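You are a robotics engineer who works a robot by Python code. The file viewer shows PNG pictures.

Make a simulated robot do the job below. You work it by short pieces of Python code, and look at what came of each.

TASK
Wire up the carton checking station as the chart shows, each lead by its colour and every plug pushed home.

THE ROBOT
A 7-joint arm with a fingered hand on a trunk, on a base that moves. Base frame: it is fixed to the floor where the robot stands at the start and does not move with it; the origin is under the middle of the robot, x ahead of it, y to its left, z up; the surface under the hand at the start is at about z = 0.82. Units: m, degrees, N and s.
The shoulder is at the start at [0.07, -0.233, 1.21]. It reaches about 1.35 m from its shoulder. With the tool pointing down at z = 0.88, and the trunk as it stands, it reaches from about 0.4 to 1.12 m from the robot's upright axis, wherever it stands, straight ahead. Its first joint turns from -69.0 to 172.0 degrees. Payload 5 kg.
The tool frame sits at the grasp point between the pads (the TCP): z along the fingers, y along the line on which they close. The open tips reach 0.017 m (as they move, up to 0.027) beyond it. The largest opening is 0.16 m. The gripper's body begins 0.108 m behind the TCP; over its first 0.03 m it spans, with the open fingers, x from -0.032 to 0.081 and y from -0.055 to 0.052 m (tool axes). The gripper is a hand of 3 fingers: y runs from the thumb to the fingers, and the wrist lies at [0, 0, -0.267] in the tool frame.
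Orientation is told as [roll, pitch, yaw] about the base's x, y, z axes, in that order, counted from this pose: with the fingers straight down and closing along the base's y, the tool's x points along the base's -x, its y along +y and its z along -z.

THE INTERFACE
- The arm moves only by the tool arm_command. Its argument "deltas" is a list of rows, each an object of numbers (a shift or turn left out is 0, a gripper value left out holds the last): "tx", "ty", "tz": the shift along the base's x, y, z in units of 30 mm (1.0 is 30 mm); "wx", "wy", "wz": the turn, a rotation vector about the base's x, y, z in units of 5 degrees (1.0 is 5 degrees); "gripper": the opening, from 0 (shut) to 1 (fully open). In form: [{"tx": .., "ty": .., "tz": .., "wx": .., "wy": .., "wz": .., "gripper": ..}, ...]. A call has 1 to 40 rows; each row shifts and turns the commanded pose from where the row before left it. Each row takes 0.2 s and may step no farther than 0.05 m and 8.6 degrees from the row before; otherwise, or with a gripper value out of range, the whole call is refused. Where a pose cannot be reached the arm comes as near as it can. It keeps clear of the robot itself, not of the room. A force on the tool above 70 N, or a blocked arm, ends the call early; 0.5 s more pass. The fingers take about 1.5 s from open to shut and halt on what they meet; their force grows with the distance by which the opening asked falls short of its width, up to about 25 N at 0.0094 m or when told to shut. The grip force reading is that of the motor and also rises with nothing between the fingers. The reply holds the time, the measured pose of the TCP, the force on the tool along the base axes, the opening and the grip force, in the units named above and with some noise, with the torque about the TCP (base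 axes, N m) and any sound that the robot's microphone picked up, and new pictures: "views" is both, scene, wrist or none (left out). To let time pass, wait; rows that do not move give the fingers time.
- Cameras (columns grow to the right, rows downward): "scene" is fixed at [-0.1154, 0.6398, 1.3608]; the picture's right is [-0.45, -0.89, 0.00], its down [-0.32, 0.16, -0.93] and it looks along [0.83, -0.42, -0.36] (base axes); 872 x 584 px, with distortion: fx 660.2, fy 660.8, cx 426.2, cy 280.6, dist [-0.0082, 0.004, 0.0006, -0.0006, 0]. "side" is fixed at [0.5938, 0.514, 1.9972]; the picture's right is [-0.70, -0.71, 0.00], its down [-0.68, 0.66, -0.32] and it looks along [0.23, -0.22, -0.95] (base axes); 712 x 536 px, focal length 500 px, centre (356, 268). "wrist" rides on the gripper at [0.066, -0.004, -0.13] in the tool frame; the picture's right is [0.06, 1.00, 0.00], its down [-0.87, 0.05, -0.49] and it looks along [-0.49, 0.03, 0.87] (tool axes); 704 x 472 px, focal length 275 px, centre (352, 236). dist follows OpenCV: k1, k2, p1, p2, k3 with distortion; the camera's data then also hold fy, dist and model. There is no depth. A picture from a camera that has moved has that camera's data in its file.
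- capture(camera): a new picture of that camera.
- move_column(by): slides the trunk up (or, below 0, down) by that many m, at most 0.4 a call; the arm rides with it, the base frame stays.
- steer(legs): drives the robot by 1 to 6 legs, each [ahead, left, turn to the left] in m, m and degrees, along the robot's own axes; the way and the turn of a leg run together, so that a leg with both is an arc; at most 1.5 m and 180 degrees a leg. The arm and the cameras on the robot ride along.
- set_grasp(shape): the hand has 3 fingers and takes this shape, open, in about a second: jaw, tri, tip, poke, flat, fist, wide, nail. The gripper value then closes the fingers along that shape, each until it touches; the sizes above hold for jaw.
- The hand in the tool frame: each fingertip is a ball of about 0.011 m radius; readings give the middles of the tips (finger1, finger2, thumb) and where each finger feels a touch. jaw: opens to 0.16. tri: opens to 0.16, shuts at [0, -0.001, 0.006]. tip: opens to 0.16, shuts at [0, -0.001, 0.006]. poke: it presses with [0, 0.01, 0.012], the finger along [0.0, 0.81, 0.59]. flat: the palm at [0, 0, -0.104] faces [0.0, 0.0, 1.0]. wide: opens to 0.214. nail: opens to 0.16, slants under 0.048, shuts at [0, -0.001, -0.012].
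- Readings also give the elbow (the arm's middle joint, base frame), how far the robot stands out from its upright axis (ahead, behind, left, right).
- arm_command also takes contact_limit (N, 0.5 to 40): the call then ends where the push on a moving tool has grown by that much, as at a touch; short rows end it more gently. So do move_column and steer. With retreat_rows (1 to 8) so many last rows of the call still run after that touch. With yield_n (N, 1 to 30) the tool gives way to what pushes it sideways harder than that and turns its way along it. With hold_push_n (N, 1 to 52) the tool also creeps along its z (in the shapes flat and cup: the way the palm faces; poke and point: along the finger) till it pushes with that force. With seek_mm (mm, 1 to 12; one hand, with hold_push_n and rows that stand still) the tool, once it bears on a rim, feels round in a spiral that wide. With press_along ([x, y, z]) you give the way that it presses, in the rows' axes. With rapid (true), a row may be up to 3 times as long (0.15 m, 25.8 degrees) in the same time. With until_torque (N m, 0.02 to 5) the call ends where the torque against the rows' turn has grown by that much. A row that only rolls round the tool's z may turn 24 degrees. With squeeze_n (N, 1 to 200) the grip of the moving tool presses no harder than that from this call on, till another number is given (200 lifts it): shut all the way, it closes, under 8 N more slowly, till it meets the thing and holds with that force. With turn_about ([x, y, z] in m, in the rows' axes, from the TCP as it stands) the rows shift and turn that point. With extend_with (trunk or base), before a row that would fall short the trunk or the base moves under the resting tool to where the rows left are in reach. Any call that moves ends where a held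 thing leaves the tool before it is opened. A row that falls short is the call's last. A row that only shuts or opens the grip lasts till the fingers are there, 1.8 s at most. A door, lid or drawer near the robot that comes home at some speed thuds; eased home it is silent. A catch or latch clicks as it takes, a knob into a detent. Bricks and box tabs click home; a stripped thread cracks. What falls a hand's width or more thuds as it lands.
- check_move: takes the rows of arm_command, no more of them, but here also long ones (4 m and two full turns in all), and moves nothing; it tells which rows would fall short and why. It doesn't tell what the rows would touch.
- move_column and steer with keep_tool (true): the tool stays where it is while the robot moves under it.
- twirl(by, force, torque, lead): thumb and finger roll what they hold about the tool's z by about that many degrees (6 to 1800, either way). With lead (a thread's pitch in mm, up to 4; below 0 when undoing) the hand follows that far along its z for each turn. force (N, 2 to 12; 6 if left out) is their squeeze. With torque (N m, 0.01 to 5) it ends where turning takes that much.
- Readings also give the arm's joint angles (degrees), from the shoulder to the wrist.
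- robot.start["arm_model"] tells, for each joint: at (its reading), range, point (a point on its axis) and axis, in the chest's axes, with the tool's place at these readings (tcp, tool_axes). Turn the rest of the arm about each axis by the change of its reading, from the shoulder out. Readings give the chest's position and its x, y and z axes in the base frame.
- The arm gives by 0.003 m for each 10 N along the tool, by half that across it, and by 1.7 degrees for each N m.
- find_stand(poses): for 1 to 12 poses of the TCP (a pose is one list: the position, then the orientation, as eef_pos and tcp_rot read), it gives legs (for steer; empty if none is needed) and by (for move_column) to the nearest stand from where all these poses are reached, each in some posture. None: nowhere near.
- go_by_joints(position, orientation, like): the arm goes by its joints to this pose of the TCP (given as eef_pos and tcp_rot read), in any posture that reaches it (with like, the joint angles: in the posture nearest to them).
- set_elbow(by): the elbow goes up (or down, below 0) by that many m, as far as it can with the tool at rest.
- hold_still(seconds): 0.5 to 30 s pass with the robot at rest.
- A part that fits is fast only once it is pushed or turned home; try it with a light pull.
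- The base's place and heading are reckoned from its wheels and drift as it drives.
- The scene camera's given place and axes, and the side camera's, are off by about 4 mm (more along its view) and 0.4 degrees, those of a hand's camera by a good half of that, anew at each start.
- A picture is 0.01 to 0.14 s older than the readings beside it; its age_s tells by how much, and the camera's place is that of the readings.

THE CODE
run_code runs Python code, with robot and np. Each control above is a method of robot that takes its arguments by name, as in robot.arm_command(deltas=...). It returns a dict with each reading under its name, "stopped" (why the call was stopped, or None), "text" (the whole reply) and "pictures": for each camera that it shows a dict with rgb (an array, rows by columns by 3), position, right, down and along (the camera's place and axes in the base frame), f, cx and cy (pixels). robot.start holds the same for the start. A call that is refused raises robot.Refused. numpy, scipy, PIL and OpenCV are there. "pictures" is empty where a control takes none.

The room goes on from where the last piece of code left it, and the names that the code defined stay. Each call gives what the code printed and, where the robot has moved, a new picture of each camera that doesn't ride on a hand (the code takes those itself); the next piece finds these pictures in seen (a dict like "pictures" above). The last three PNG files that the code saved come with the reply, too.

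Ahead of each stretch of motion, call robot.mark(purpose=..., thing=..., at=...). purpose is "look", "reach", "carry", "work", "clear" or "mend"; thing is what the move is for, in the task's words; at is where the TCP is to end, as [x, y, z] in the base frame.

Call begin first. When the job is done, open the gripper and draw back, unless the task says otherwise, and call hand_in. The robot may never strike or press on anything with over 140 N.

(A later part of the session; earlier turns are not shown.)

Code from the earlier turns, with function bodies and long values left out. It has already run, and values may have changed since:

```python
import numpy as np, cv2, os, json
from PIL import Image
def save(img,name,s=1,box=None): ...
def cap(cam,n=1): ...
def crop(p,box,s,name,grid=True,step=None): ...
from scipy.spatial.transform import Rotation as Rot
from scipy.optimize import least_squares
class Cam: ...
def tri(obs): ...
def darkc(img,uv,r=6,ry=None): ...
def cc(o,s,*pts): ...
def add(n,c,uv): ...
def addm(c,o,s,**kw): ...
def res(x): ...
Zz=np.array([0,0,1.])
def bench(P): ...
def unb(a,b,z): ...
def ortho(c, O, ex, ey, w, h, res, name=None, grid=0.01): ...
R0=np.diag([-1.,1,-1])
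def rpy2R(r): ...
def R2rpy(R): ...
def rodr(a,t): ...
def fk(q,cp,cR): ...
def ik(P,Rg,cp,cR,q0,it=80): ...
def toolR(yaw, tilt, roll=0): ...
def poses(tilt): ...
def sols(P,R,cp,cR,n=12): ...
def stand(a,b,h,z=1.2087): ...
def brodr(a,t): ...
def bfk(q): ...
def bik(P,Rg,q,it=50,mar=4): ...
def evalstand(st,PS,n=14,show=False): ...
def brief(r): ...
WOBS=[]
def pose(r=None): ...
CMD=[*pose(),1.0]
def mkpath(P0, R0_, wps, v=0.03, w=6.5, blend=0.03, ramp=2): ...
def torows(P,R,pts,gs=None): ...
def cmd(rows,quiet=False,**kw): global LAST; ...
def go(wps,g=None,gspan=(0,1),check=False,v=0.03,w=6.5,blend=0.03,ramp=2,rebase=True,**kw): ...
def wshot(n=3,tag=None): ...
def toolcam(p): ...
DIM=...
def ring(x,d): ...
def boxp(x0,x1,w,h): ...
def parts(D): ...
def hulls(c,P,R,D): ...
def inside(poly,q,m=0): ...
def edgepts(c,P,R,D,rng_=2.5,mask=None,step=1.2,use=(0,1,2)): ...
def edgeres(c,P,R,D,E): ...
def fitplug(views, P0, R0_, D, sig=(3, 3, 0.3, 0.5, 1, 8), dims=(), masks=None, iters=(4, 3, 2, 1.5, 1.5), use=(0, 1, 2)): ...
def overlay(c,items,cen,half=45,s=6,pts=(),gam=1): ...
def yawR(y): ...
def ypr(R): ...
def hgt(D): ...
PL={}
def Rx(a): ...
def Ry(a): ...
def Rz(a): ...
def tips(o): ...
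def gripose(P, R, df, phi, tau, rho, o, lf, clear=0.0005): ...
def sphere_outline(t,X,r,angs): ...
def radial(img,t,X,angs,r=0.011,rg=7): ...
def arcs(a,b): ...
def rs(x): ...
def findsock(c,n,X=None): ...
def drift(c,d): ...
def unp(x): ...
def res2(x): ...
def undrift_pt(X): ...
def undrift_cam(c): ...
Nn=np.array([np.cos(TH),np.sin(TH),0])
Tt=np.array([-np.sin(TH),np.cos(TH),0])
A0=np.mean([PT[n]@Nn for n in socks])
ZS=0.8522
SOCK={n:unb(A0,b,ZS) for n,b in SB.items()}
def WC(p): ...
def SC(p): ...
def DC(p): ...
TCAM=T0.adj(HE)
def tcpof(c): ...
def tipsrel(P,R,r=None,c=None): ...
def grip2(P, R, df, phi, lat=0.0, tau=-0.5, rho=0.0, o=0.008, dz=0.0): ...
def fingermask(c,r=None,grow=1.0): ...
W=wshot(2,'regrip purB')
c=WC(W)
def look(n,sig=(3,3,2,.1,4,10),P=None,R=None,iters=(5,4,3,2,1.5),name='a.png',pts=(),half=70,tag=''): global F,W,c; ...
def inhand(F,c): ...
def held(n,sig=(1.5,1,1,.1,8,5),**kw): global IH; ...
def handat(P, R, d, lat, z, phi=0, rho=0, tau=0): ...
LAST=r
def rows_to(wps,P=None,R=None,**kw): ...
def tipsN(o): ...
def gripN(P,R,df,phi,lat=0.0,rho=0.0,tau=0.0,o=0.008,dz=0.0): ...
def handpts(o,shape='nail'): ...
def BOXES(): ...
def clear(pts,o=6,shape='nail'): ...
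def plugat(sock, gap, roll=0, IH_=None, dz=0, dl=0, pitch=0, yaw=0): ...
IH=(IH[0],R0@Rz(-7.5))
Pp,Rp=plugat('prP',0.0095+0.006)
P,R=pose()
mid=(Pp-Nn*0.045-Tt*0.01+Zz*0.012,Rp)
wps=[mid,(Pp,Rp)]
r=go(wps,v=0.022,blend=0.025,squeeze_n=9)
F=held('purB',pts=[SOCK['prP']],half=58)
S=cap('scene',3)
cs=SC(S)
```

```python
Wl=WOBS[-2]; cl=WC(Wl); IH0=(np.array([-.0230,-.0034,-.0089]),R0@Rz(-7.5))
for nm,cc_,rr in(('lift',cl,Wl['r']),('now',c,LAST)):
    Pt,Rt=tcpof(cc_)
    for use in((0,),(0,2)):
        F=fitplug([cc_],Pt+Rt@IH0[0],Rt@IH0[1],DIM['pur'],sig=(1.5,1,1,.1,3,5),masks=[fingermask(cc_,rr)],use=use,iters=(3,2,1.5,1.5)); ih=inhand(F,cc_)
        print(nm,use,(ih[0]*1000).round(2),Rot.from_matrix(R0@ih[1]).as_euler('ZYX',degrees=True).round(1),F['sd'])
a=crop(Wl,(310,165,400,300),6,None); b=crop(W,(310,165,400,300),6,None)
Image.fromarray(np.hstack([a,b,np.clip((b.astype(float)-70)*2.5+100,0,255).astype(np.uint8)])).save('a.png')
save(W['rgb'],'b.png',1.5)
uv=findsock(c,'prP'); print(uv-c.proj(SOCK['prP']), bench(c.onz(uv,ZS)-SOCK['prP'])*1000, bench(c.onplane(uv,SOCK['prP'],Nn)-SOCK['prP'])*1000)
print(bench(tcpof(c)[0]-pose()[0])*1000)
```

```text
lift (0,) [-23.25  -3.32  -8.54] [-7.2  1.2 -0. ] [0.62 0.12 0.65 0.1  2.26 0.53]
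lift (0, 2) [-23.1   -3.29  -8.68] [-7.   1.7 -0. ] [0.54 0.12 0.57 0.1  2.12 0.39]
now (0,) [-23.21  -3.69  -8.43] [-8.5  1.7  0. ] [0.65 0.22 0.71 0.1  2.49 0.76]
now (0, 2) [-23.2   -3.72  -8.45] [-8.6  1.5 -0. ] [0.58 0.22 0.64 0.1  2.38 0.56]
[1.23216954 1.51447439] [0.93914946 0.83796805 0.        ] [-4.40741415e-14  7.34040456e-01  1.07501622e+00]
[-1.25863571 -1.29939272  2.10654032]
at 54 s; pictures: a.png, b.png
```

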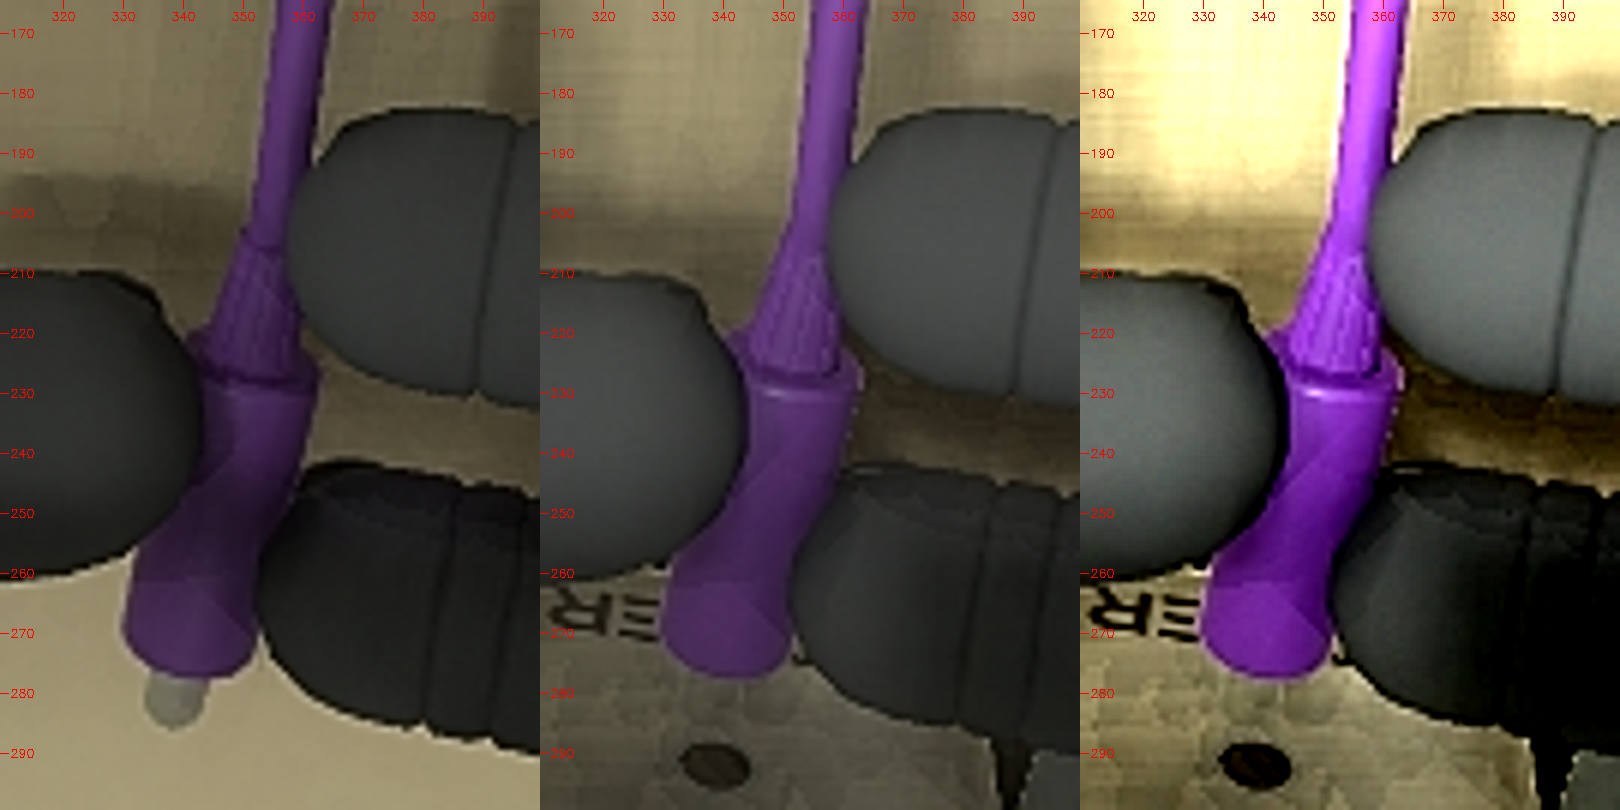

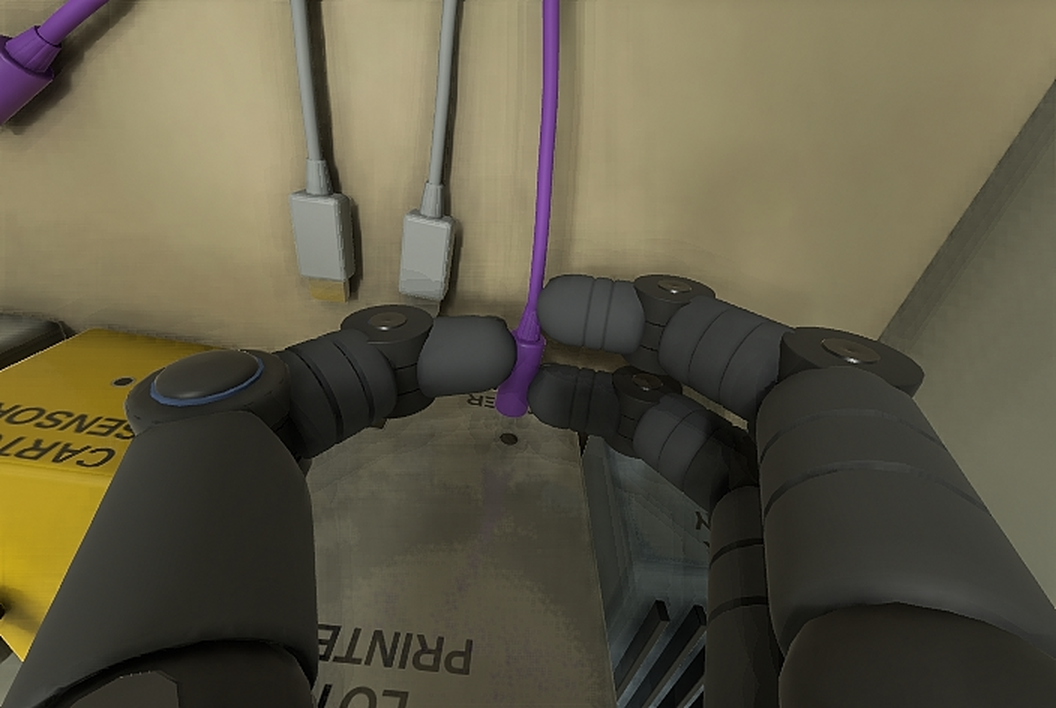

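```python
def camfrom(P,R,rgb):
    c=TCAM.copy(); c.p=P+R@TCAM.p; c.R=R@TCAM.R; c.rgb=rgb; c.sm=None; return c
def fused(p):
    P1,R1=tcpof(WC(p)); P2,R2=pose(p['r'])
    return camfrom((P1+P2)/2,Rot.from_matrix([R1,R2]).mean().as_matrix(),p['rgb'])
def localize(c,ns,uvs=None,sp=0.0006):
    uvs=uvs or {}; U={n:uvs[n] if n in uvs else findsock(c,n) for n in ns}
    P,R=tcpof(c)
    def mk(x): return camfrom(P+x[:3],Rot.from_rotvec(x[3:]).as_matrix()@R,c.rgb)
    def f(x):
        k=mk(x); return np.r_[x[:3]/sp,x[3:]/np.radians(0.15),np.concatenate([(k.proj(SOCK[n])-U[n])/(0.12 if i==0 else 0.7) for i,n in enumerate(ns)])]
    so=least_squares(f,np.zeros(6),x_scale=1e-3,loss='soft_l1',f_scale=2); k=mk(so.x)
    print('loc shift',(bench(so.x[:3])*1000).round(2),np.degrees(so.x[3:]).round(2),{n:(U[n]-k.proj(SOCK[n])).round(1).tolist() for n in ns})
    return k
k=localize(fused(W),['prP','carton'])
IH=(np.array([-.0231,-.0037,-.0088]),R0@Rz(-8.6)@Ry(0.5))
Pc,Rc=tcpof(k); Pn=Pc+Rc@IH[0]; Rn=Rc@IH[1]
print('tip rel socket',bench(Pn+Rn[:,0]*.0095-SOCK['prP'])*1000,ypr(Rn))
Image.fromarray(overlay(k,[(Pn,Rn,DIM['pur'])],Pn,40,8,pts=[SOCK['prP']])).save('a.png')
print(clear([plugat('prP',0)],o=3))
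```

```text
loc shift [ 0.1  -1.28 -0.8 ] [0.02 0.04 0.04] {'prP': [0.0, 0.0], 'carton': [-0.4, -0.3]}
tip rel socket [-5.48470665 -1.90068508  0.50716209] [-1.41776697  0.43514554 -0.24017988]
{'pr': (-1.0, 'th.2.00'), 'ps': (1.4, 'f2.0.75'), 'carton': (23.6, 'th.2.00')}
at 54 s; pictures: a.png
```

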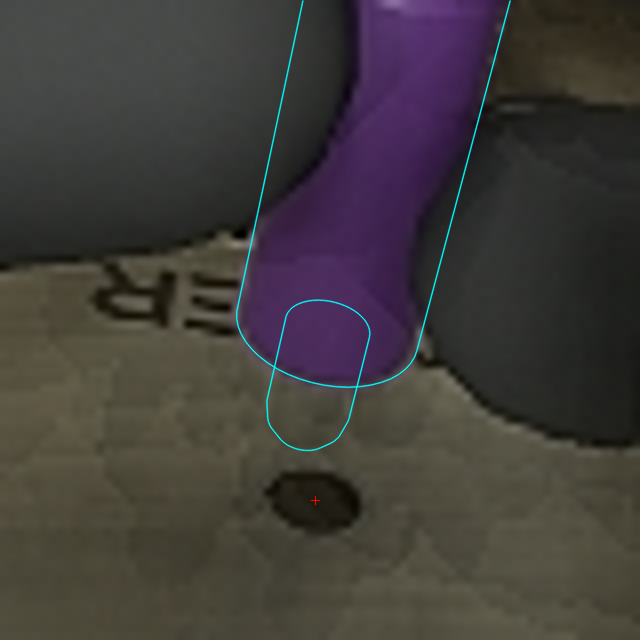

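```python
def state(r=None):
    r=r or LAST
    print('   F bench',bench(np.array(r['wrist_force'],float)).round(1),'mean',r.get('mean force'),'touch',r.get('touch'),'|',[l for l in r['text'].split('\n') if 'sound' in l or 'click' in l or 'heard' in l])
robot.mark(purpose='work',thing='purple plug into LOT PRINTER POWER',at=list(plugat('prP',0)[0]))
P1,R1=plugat('prP',0.0095+0.003,yaw=-0.5,pitch=0.3); CMD[0],CMD[1]=Pc,Rc
pts=[((Pc+P1)/2,R1),(P1,R1)]+[(P1+Nn*0.0013*i,R1) for i in range(1,11)]
r=cmd(torows(Pc,Rc,pts),contact_limit=4); state(); print(r['text'])
F=held('purB',sig=(1.5,1,.6,.1,2,4),pts=[SOCK['prP']],half=58)
```

```text
t 56.0 pos [0.7531, 0.7181, 0.8432] rot [0.0, -0.4, 25.8] F [0.1, 0.4, 0.7] open 0.0042 grip 9.2 stop stopped in row 8: the force on the tool changed by as much as was asked; the commanded pose now lies on the row's line, as far along as the tool got
   err mm [-9.6  0.4 -0.1] deg [ 0.1 -0.2 -0.1] q [103.0, -18.4, -126.6, 46.9, -66.1, 35.8, 55.3] elb [0.59 0.19 1.31]
   F bench [0.2 0.4 0.7] mean None touch [[0.0127, 0.0042, -0.0042], [-0.0147, 0.0035, -0.0086], [-0.0038, -0.0067, -0.0076]] | []
t: 56.0
eef_pos: [0.7531, 0.7181, 0.8432]
tcp_rot: [0.0, -0.4, 25.8]
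wrist_force: [0.1, 0.4, 0.7]
ft_torque: [0.01, -0.01, 0.01]
opening: 0.0042
finger_force: 9.2
shape: nail
fingertips: [[0.0143, 0.0108, -0.0118], [-0.0145, 0.0104, -0.0122], [-0.0002, -0.0149, -0.0147]]
touch: [[0.0127, 0.0042, -0.0042], [-0.0147, 0.0035, -0.0086], [-0.0038, -0.0067, -0.0076]]
joint angles: [103.0, -18.4, -126.6, 46.9, -66.1, 35.8, 55.3]
elbow: [0.5039, 0.3582, 1.306]
joints allow a turn about the tool's z of: [130.0, -250.0]
trunk travel left (down, up): [-0.598, 0.342]
robot x, y, heading: [-0.078, 0.2672, 11.7]
stands out: [0.968, 0.28, 0.355, 0.321]
chest position: [-0.0706, 0.2678, 1.2079]
chest axes: [[0.9781, 0.2079, -0.0055], [-0.2079, 0.9781, 0.0], [0.0054, 0.0011, 1.0]]
stopped in row 8: the force on the tool changed by as much as was asked; the commanded pose now lies on the row's line, as far along as the tool got
purB [0.9611 0.452  0.8533] ypr [ 0.9 -0.7  0. ] med 0.24 [62] sd [0.43 0.11 0.52 0.1  1.08 0.32]
[[-38.6, 9.6, 2.9], [-10.0, 12.7, 3.3], [-21.0, -14.1, 5.8]]
in hand [-22.8  -3.5  -8.9] [-7.1 -0.1  0. ]
at 56 s; pictures: scene, side, a.png
```

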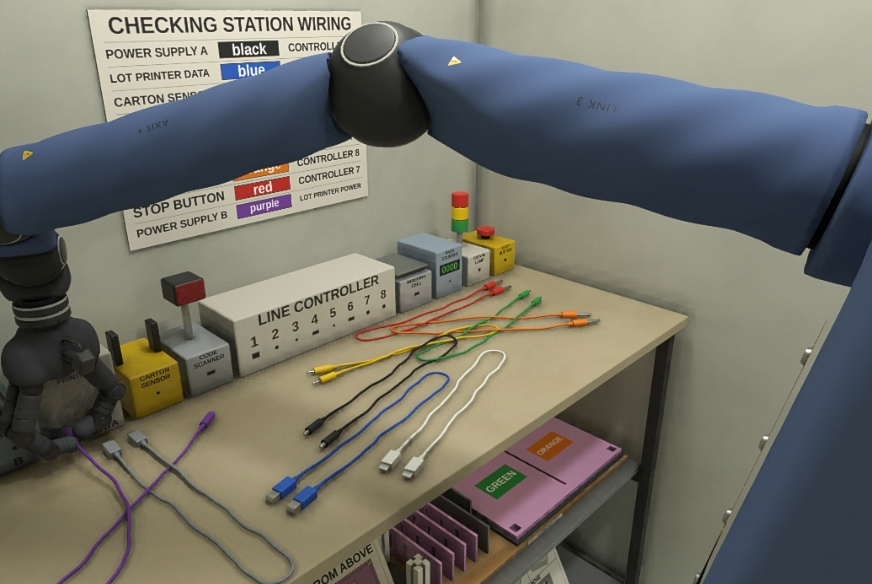

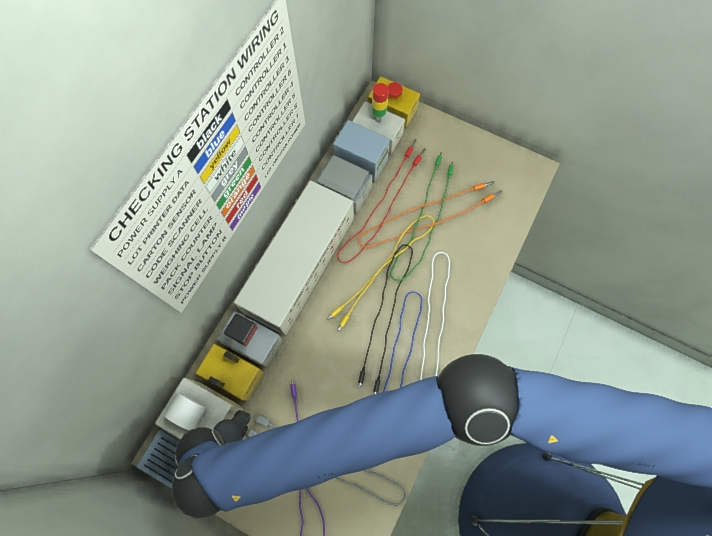

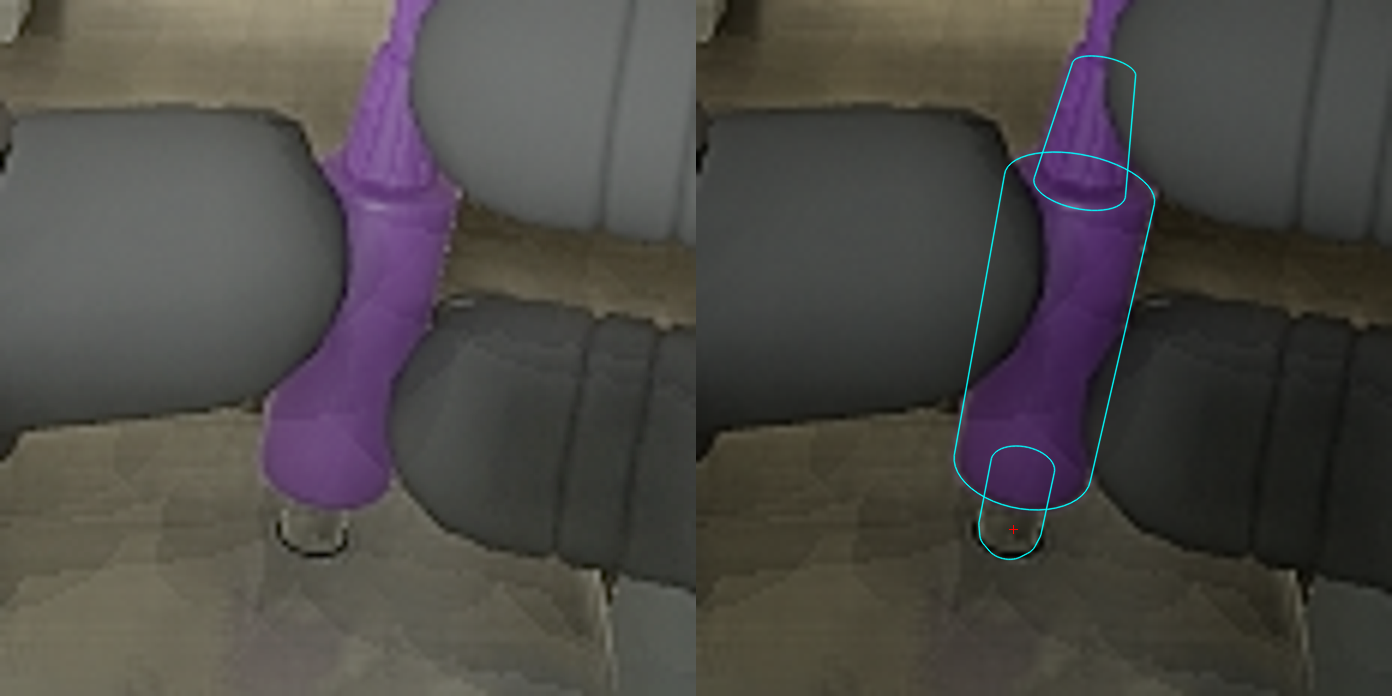

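```python
Wp=WOBS[-2]; W=wshot(4,'prP contact')
def enh(a,lo=20,hi=150): return np.clip((a.astype(float)-lo)*255/(hi-lo),0,255).astype(np.uint8)
a=crop(Wp,(318,190,378,300),9,None); b=crop(W,(318,190,378,300),9,None)
Image.fromarray(enh(np.hstack([a,b]))).save('a.png')
S2=cap('scene',6)
Image.fromarray(enh(np.hstack([crop(S,(45,410,105,460),11,None),crop(S2,(45,410,105,460),11,None)]),10,130)).save('b.png')
k2=fused(W); uv=findsock(k2,'carton'); print(uv-k2.proj(SOCK['carton']), findsock(k,'carton')-uv)
```

```text
[-1.23433129 -1.13483985] [10.70457038 14.84143063]
at 56 s; pictures: a.png, b.png
```

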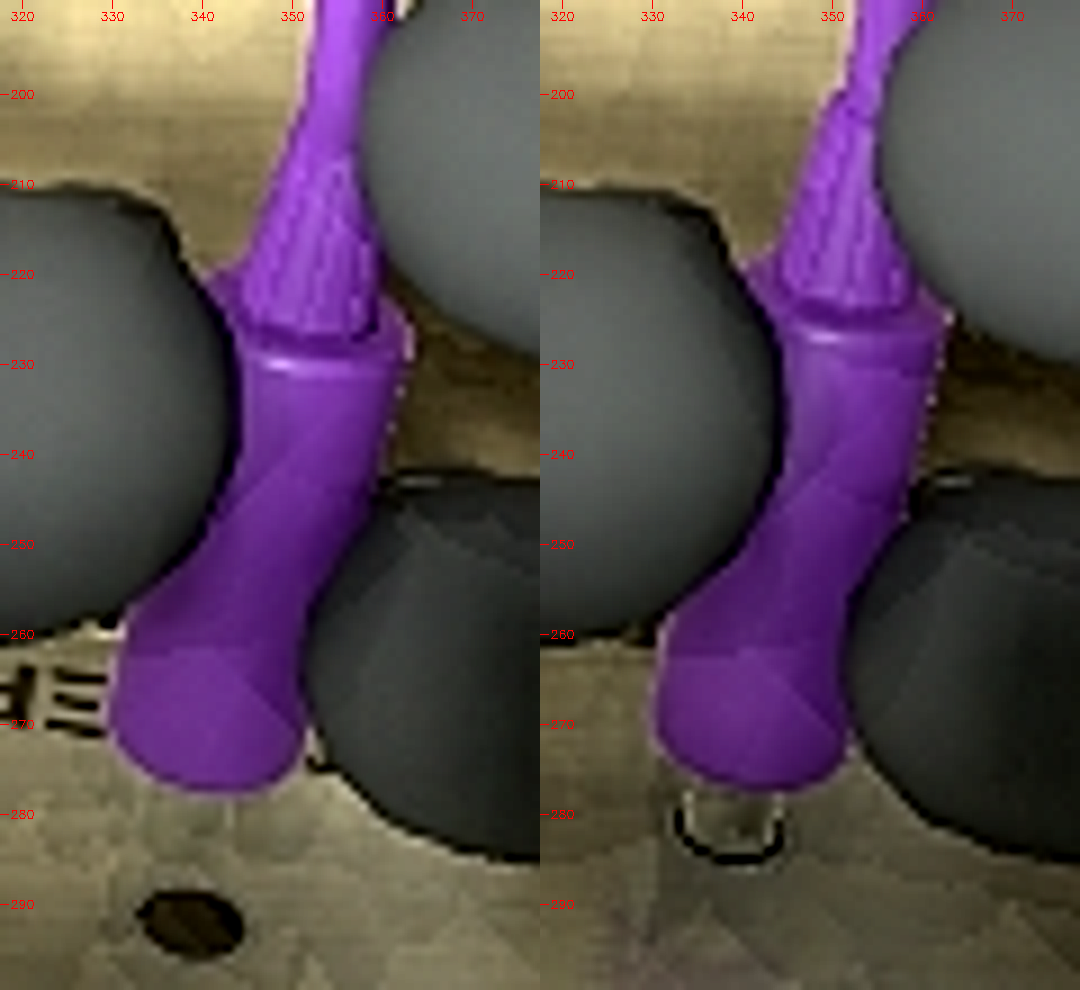

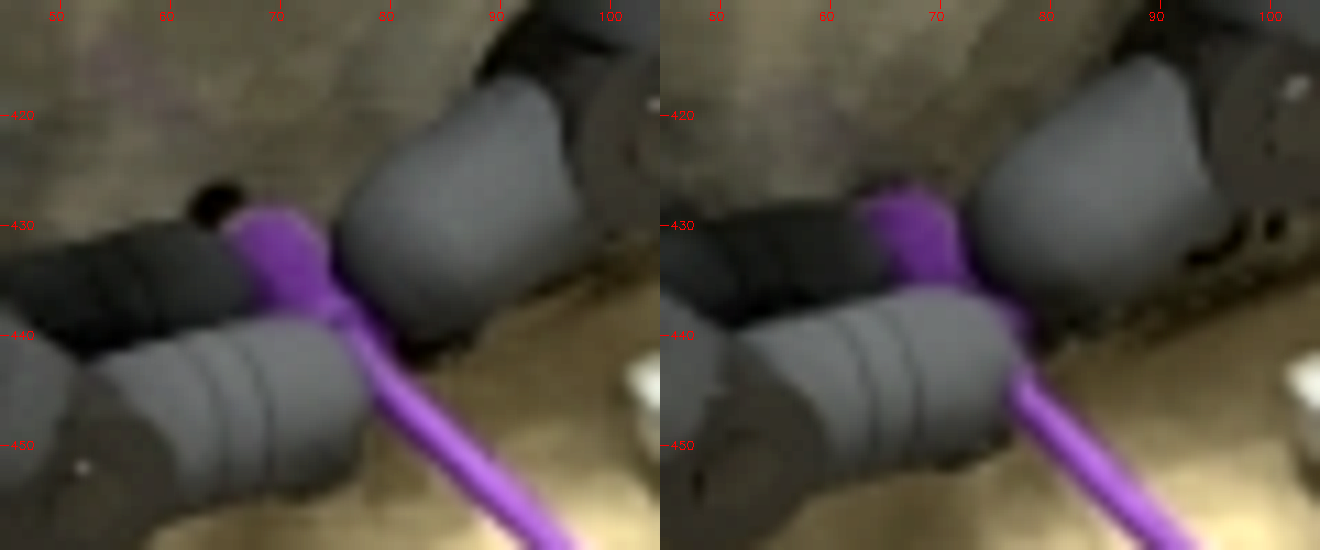

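```python
def mv(a=0,b=0,z=0,g=None,**kw):
    d=(a*Nn+b*Tt+z*Zz)/30; row=dict(tx=float(d[0]),ty=float(d[1]),tz=float(d[2]),**kw)
    if g is not None: row['gripper']=g/160
    return row
P0h=pose()[0]; CMD[0],CMD[1]=pose()
r=cmd([mv(0.3,0,0.8),mv(0.7,0,0.7)]+[mv(1.2)]*7,contact_limit=8); state(); print(r['text']); print('moved',bench(pose()[0]-P0h)*1000)
W=wshot(3,'prP push'); k2=fused(W)
b2=crop(W,(318,190,378,300),9,None); Image.fromarray(enh(np.hstack([b,b2]))).save('a.png')
```

```text
t 58.6 pos [0.7616, 0.7204, 0.8452] rot [0.0, -0.3, 26.2] F [-1.8, -2.9, 1.1] open 0.0039 grip 9.0 stop stopped in row 9: the force on the tool changed by as much as was asked; the commanded pose now lies on the row's line, as far along as the tool got
   err mm [-0.6 -0.4  0.5] deg [-0.   0.1  0.4] q [102.6, -19.4, -127.9, 44.3, -66.3, 37.4, 53.7] elb [0.59 0.2  1.3 ]
   F bench [-2.6 -2.2  1.1] mean None touch [[0.0175, 0.0043, -0.0032], [-0.0135, 0.0032, -0.0077], [-0.004, -0.0071, -0.0055]] | []
t: 58.6
eef_pos: [0.7616, 0.7204, 0.8452]
tcp_rot: [0.0, -0.3, 26.2]
wrist_force: [-1.8, -2.9, 1.1]
ft_torque: [0.01, -0.02, -0.03]
opening: 0.0039
finger_force: 9.0
shape: nail
fingertips: [[0.0143, 0.0108, -0.0118], [-0.0145, 0.0104, -0.0122], [-0.0007, -0.0149, -0.0136]]
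touch: [[0.0175, 0.0043, -0.0032], [-0.0135, 0.0032, -0.0077], [-0.004, -0.0071, -0.0055]]
joint angles: [102.6, -19.4, -127.9, 44.3, -66.3, 37.4, 53.7]
elbow: [0.4979, 0.3696, 1.3017]
joints allow a turn about the tool's z of: [130.0, -240.0]
trunk travel left (down, up): [-0.598, 0.342]
robot x, y, heading: [-0.0779, 0.2672, 11.7]
stands out: [0.976, 0.28, 0.358, 0.321]
chest position: [-0.0709, 0.2677, 1.2079]
chest axes: [[0.9781, 0.2079, -0.0053], [-0.2079, 0.9781, 0.0001], [0.0052, 0.001, 1.0]]
stopped in row 9: the force on the tool changed by as much as was asked; the commanded pose now lies on the row's line, as far along as the tool got
moved [ 8.79613922 -0.40979842  2.        ]
at 59 s; pictures: scene, side, a.png
```

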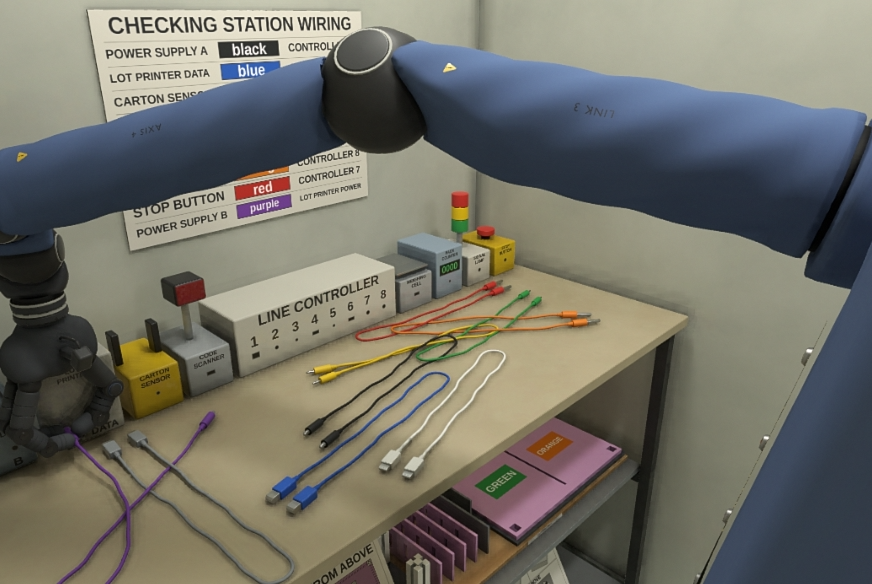

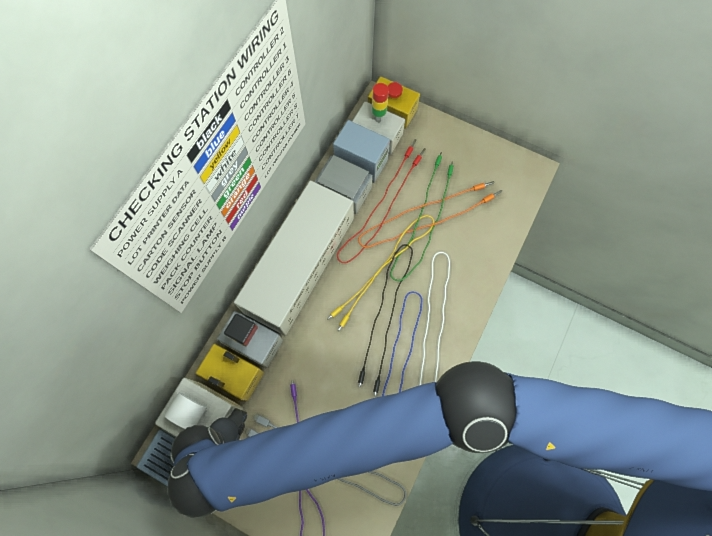

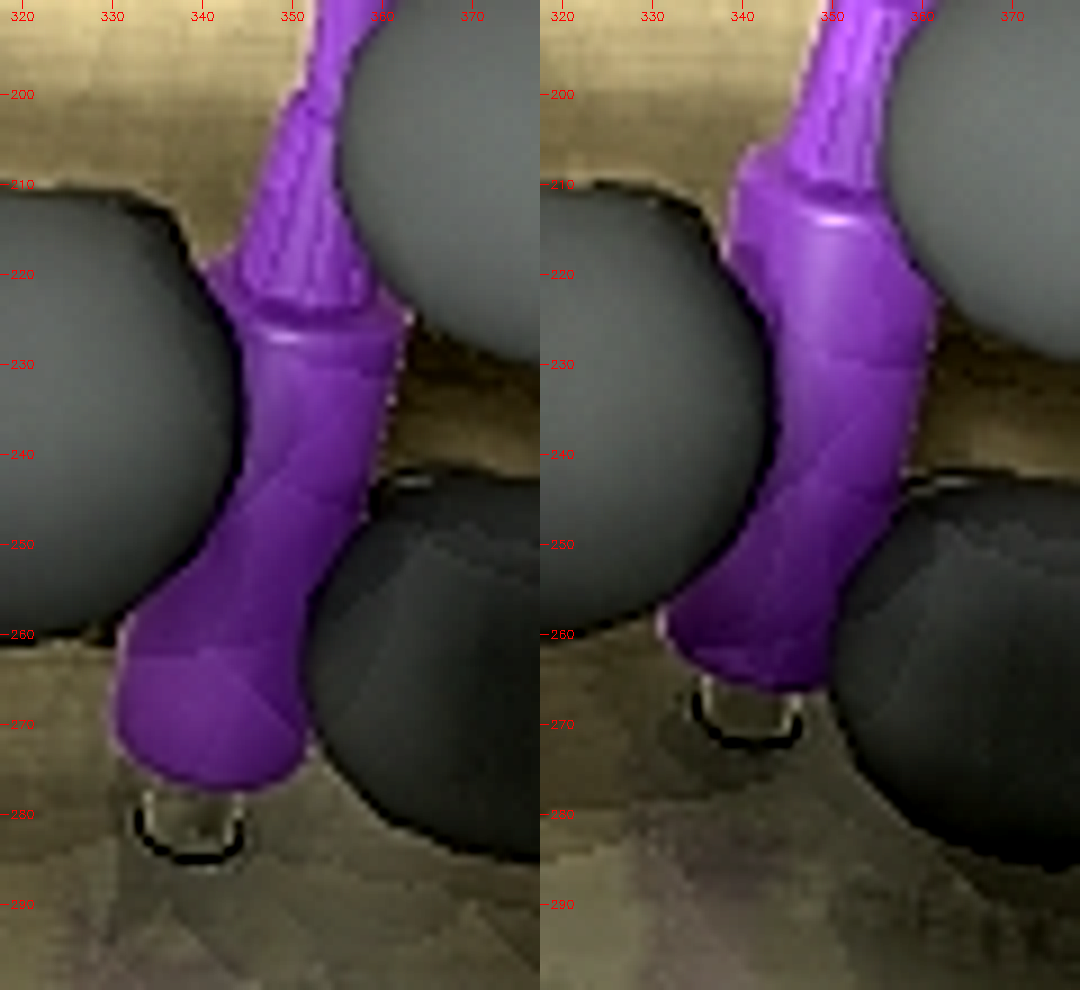

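```python
CMD[0],CMD[1]=pose()
r=cmd([mv(-0.7,0,-0.5,g=10),mv(0,0,-0.5),mv(-3,0,-1),mv(-4,0,-0.7),mv(-1.5,0,0),{}]); state()
W=wshot(3,'prP open'); b3=crop(W,(318,190,378,300),9,None)
r=cmd([dict(gripper=0),{},{}],squeeze_n=25); state(); print(r['fingertips'])
W=wshot(3,'prP regrip'); b4=crop(W,(318,190,378,300),9,None); Image.fromarray(enh(np.hstack([b3,b4]))).save('a.png')
```

```text
t 60.4 pos [0.7522, 0.7174, 0.8439] rot [0.0, -0.3, 26.2] F [0.1, 0.4, 0.3] open 0.01 grip 0.0 stop None
   err mm [-0.7  0.   1.4] deg [0. 0. 0.] q [103.0, -18.1, -126.3, 47.2, -66.2, 35.5, 54.9] elb [0.59 0.19 1.31]
   F bench [0.2 0.4 0.3] mean None touch None | []
t 61.7 pos [0.752, 0.7173, 0.8438] rot [0.0, -0.3, 26.2] F [-0.4, -0.9, 1.2] open 0.0021 grip 5.3 stop None
   err mm [-0.9 -0.   1.3] deg [0. 0. 0.] q [103.0, -18.1, -126.4, 47.2, -66.3, 35.6, 55.0] elb [0.59 0.19 1.31]
   F bench [-0.7 -0.7  1.2] mean [-0.14, -0.19, 0.43] touch [[0.0101, 0.0019, -0.0061], [-0.015, 0.0035, -0.0081], [-0.0021, -0.0063, -0.0086]] | []
[[0.0141, 0.0089, -0.0105], [-0.015, 0.0121, -0.0117], [0.0002, -0.0155, -0.0127]]
at 62 s; pictures: scene, side, a.png
```

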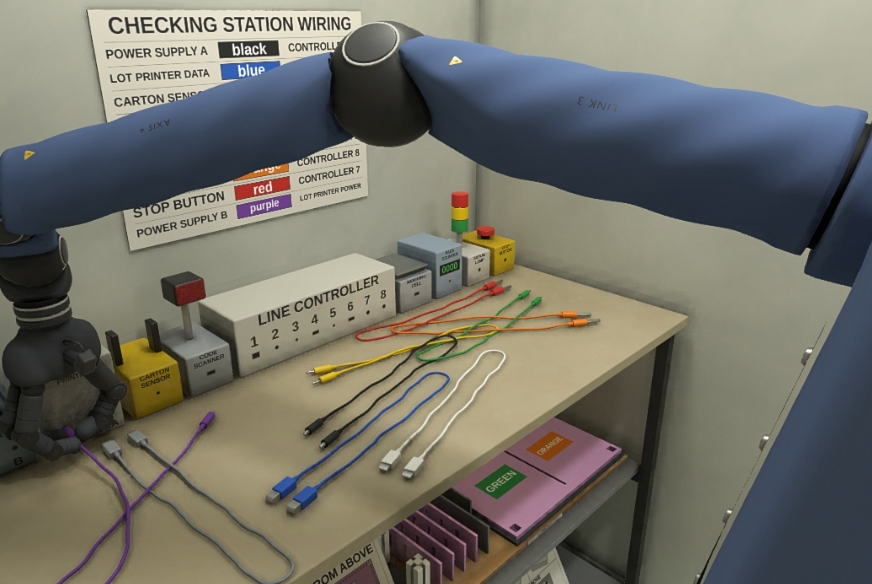

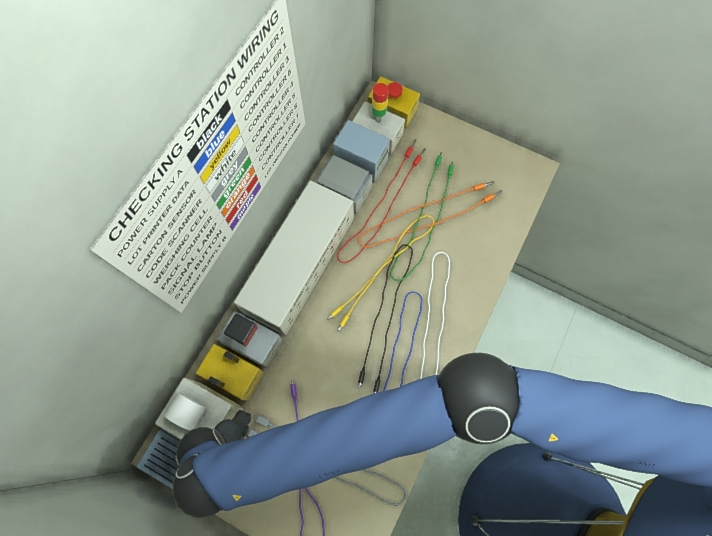

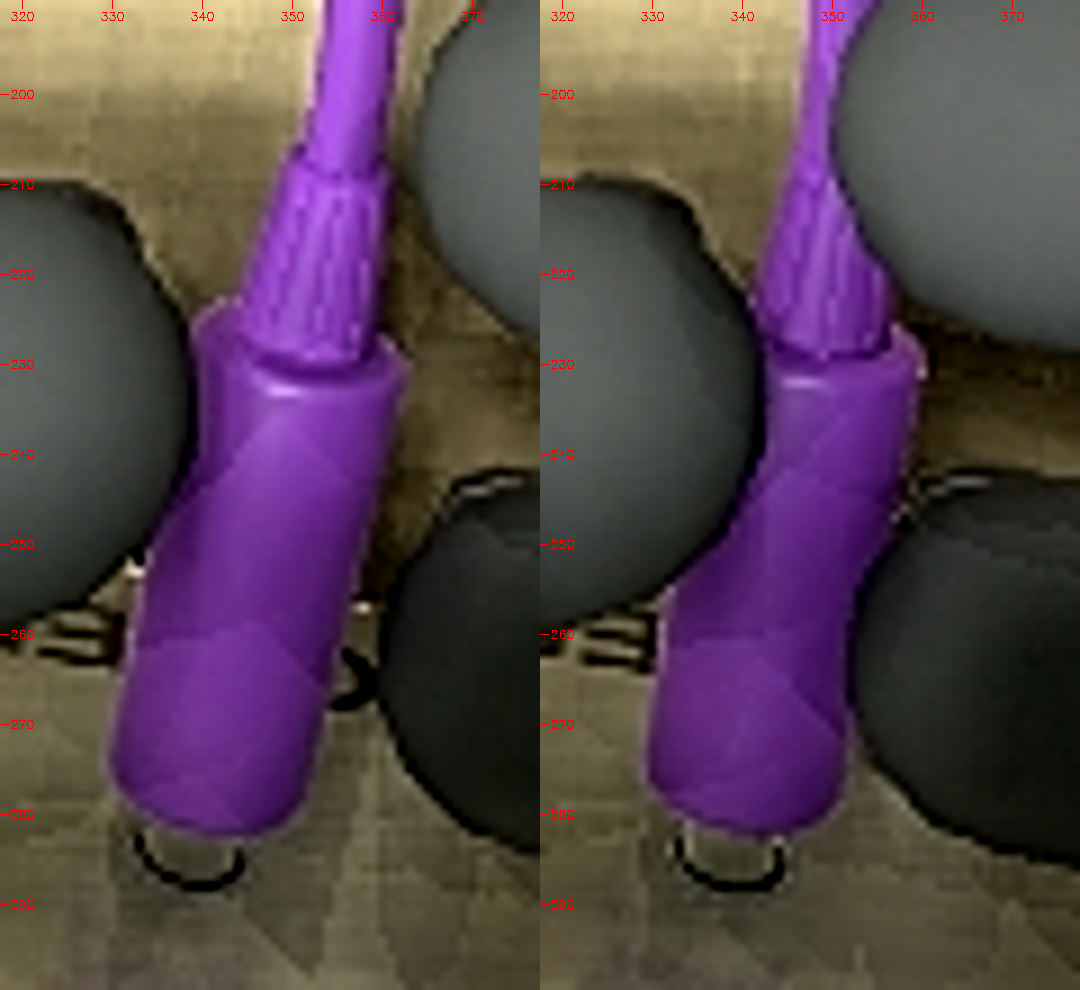

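```python
r=cmd([mv(0,0,-0.4),{},{},{}]); state(); print(r['fingertips'])
W=wshot(3,'prP regrip'); b5=crop(W,(318,190,378,300),9,None); Image.fromarray(enh(np.hstack([b4,b5]))).save('a.png')
```

```text
t 62.7 pos [0.7519, 0.7174, 0.8437] rot [0.0, -0.3, 26.2] F [0.1, 0.3, 0.8] open 0.0021 grip 5.0 stop None
   err mm [-1.   0.1  1.6] deg [0. 0. 0.] q [103.0, -18.1, -126.3, 47.2, -66.3, 35.5, 55.0] elb [0.59 0.19 1.31]
   F bench [0.2 0.3 0.8] mean [0.68, -0.79, 0.33] touch [[0.0105, 0.0018, -0.0066], [-0.0152, 0.0025, -0.0077], [-0.0013, -0.0073, -0.0081]] | []
[[0.0141, 0.0089, -0.0105], [-0.015, 0.0121, -0.0117], [-0.0002, -0.0147, -0.0124]]
at 63 s; pictures: scene, side, a.png
```

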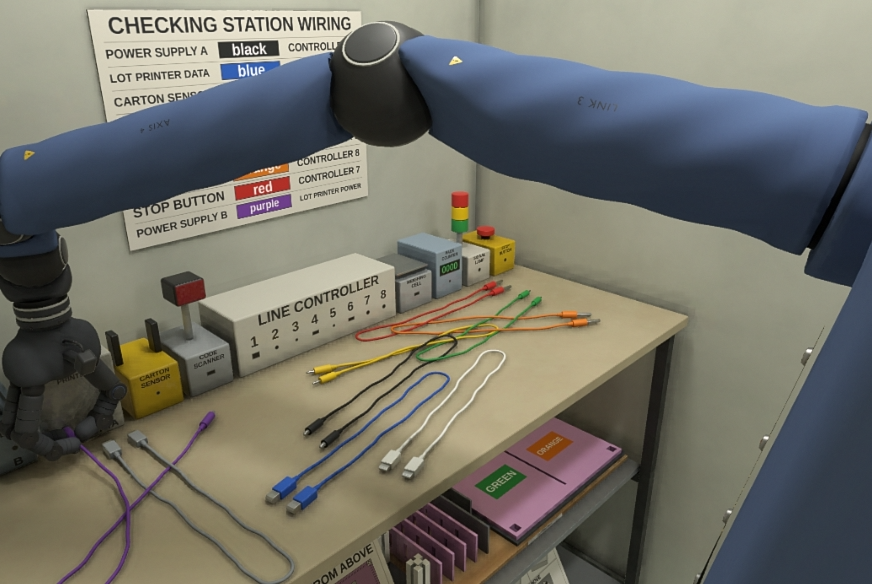

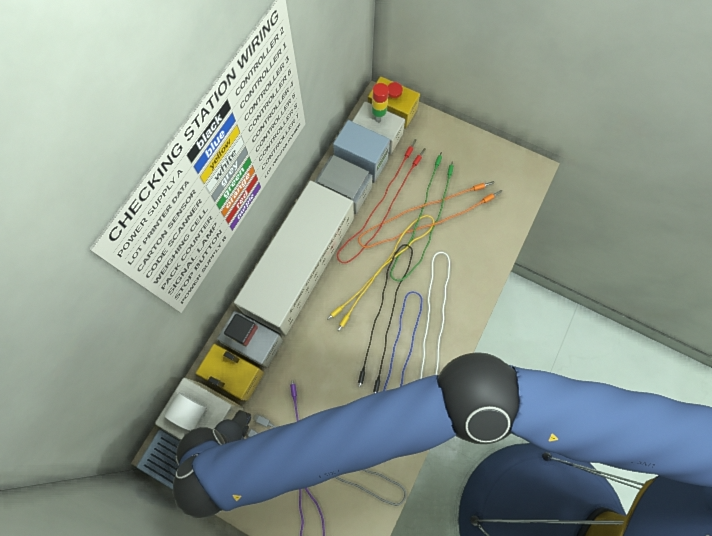

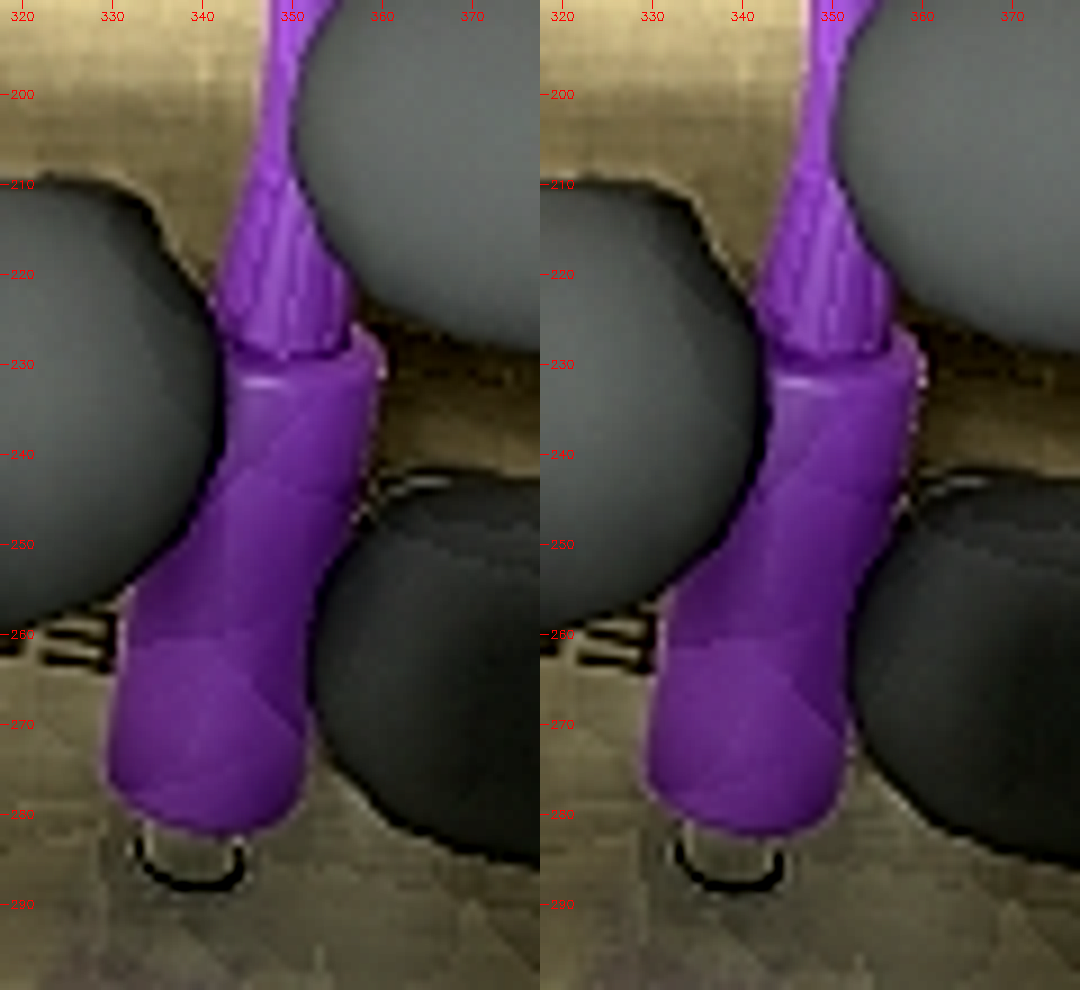

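```python
r=cmd([dict(gripper=0),{},{}],squeeze_n=20); state(); print(r['fingertips'])
W=wshot(3,'prP regrip'); b5=crop(W,(318,190,378,300),9,None); Image.fromarray(enh(np.hstack([b4,b5]))).save('a.png')
```

```text
t 63.4 pos [0.7519, 0.7174, 0.8437] rot [0.0, -0.3, 26.2] F [0.7, -0.2, 1.1] open 0.0021 grip 5.3 stop None
   err mm [-1.   0.1  1.6] deg [0. 0. 0.] q [103.0, -18.1, -126.3, 47.2, -66.3, 35.5, 55.0] elb [0.59 0.19 1.31]
   F bench [ 0.6 -0.4  1.1] mean [-0.2, -0.6, 0.85] touch [[0.0091, 0.0023, -0.0056], [-0.0152, 0.0031, -0.0083], [-0.0011, -0.0076, -0.0076]] | []
[[0.0141, 0.0089, -0.0105], [-0.015, 0.0121, -0.0117], [-0.0002, -0.0147, -0.0124]]
at 63 s; pictures: scene, side, a.png
```

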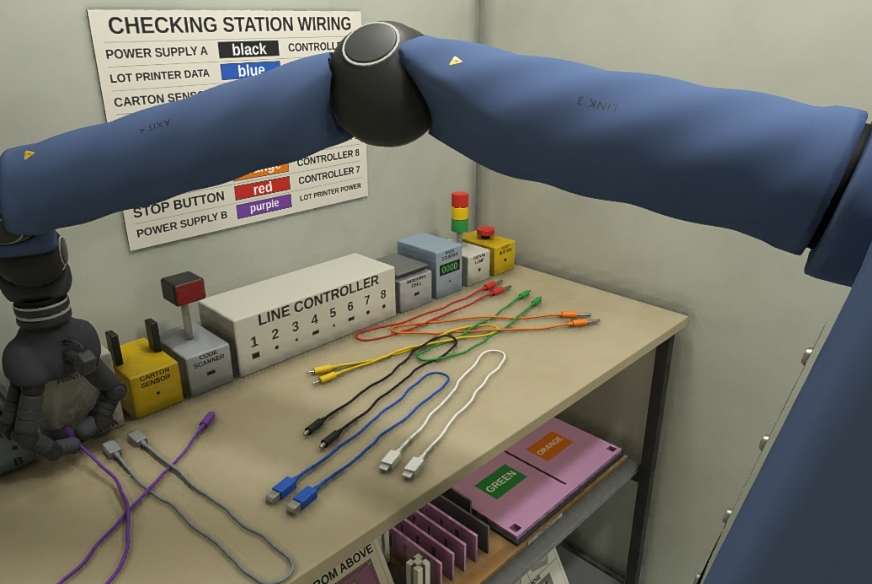

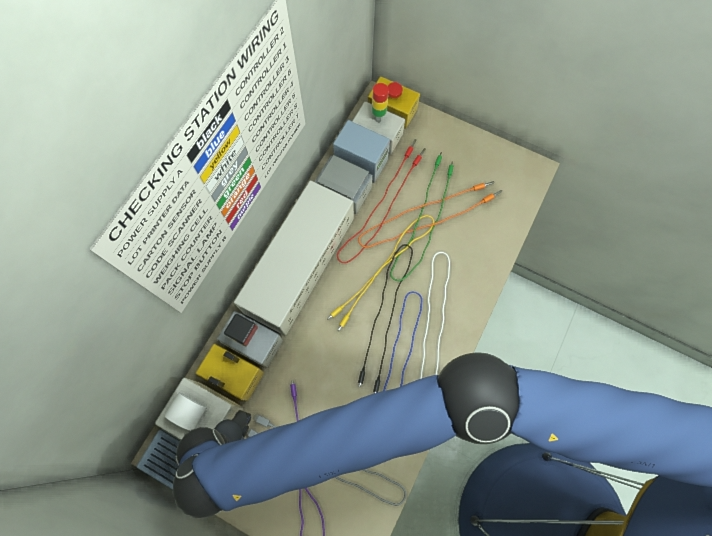

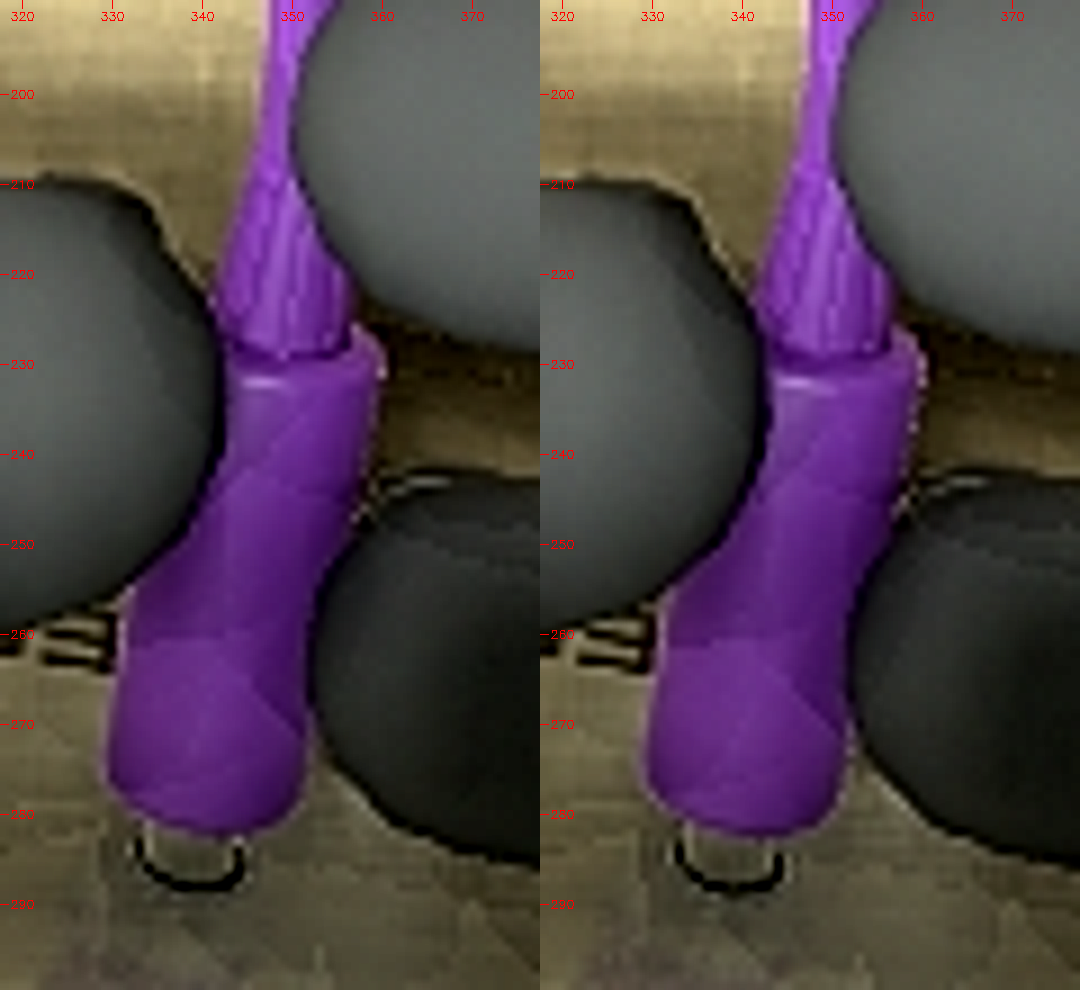

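```python
CMD[0],CMD[1]=pose()
r=cmd([mv(0,0,0,g=11),mv(-1,0,-0.7),mv(-4,0.2,-1.5),mv(-4.5,0.2,-1.3),mv(-2,0,0),dict(gripper=0),{},{}],squeeze_n=8); state(); print(r['fingertips'])
W=wshot(3,'prP rear'); b5=crop(W,(312,200,384,320),8,None); Image.fromarray(enh(b5)).save('a.png')
```

```text
t 66.3 pos [0.7415, 0.7146, 0.8378] rot [0.0, -0.3, 26.2] F [0.1, 0.0, -0.6] open 0.0012 grip 3.5 stop None
   err mm [ 0.7  0.1 -2.4] deg [0. 0. 0.] q [103.2, -16.8, -124.7, 50.7, -66.1, 33.2, 56.7] elb [0.59 0.18 1.31]
   F bench [ 0.1 -0.  -0.6] mean [-0.06, 0.09, 0.37] touch [None, [-0.0148, 0.0018, -0.0107], [-0.0028, -0.0036, -0.0112]] | []
[[0.0142, 0.0069, -0.0113], [-0.015, 0.0121, -0.0117], [-0.0006, -0.0138, -0.0135]]
at 66 s; pictures: scene, side, a.png
```

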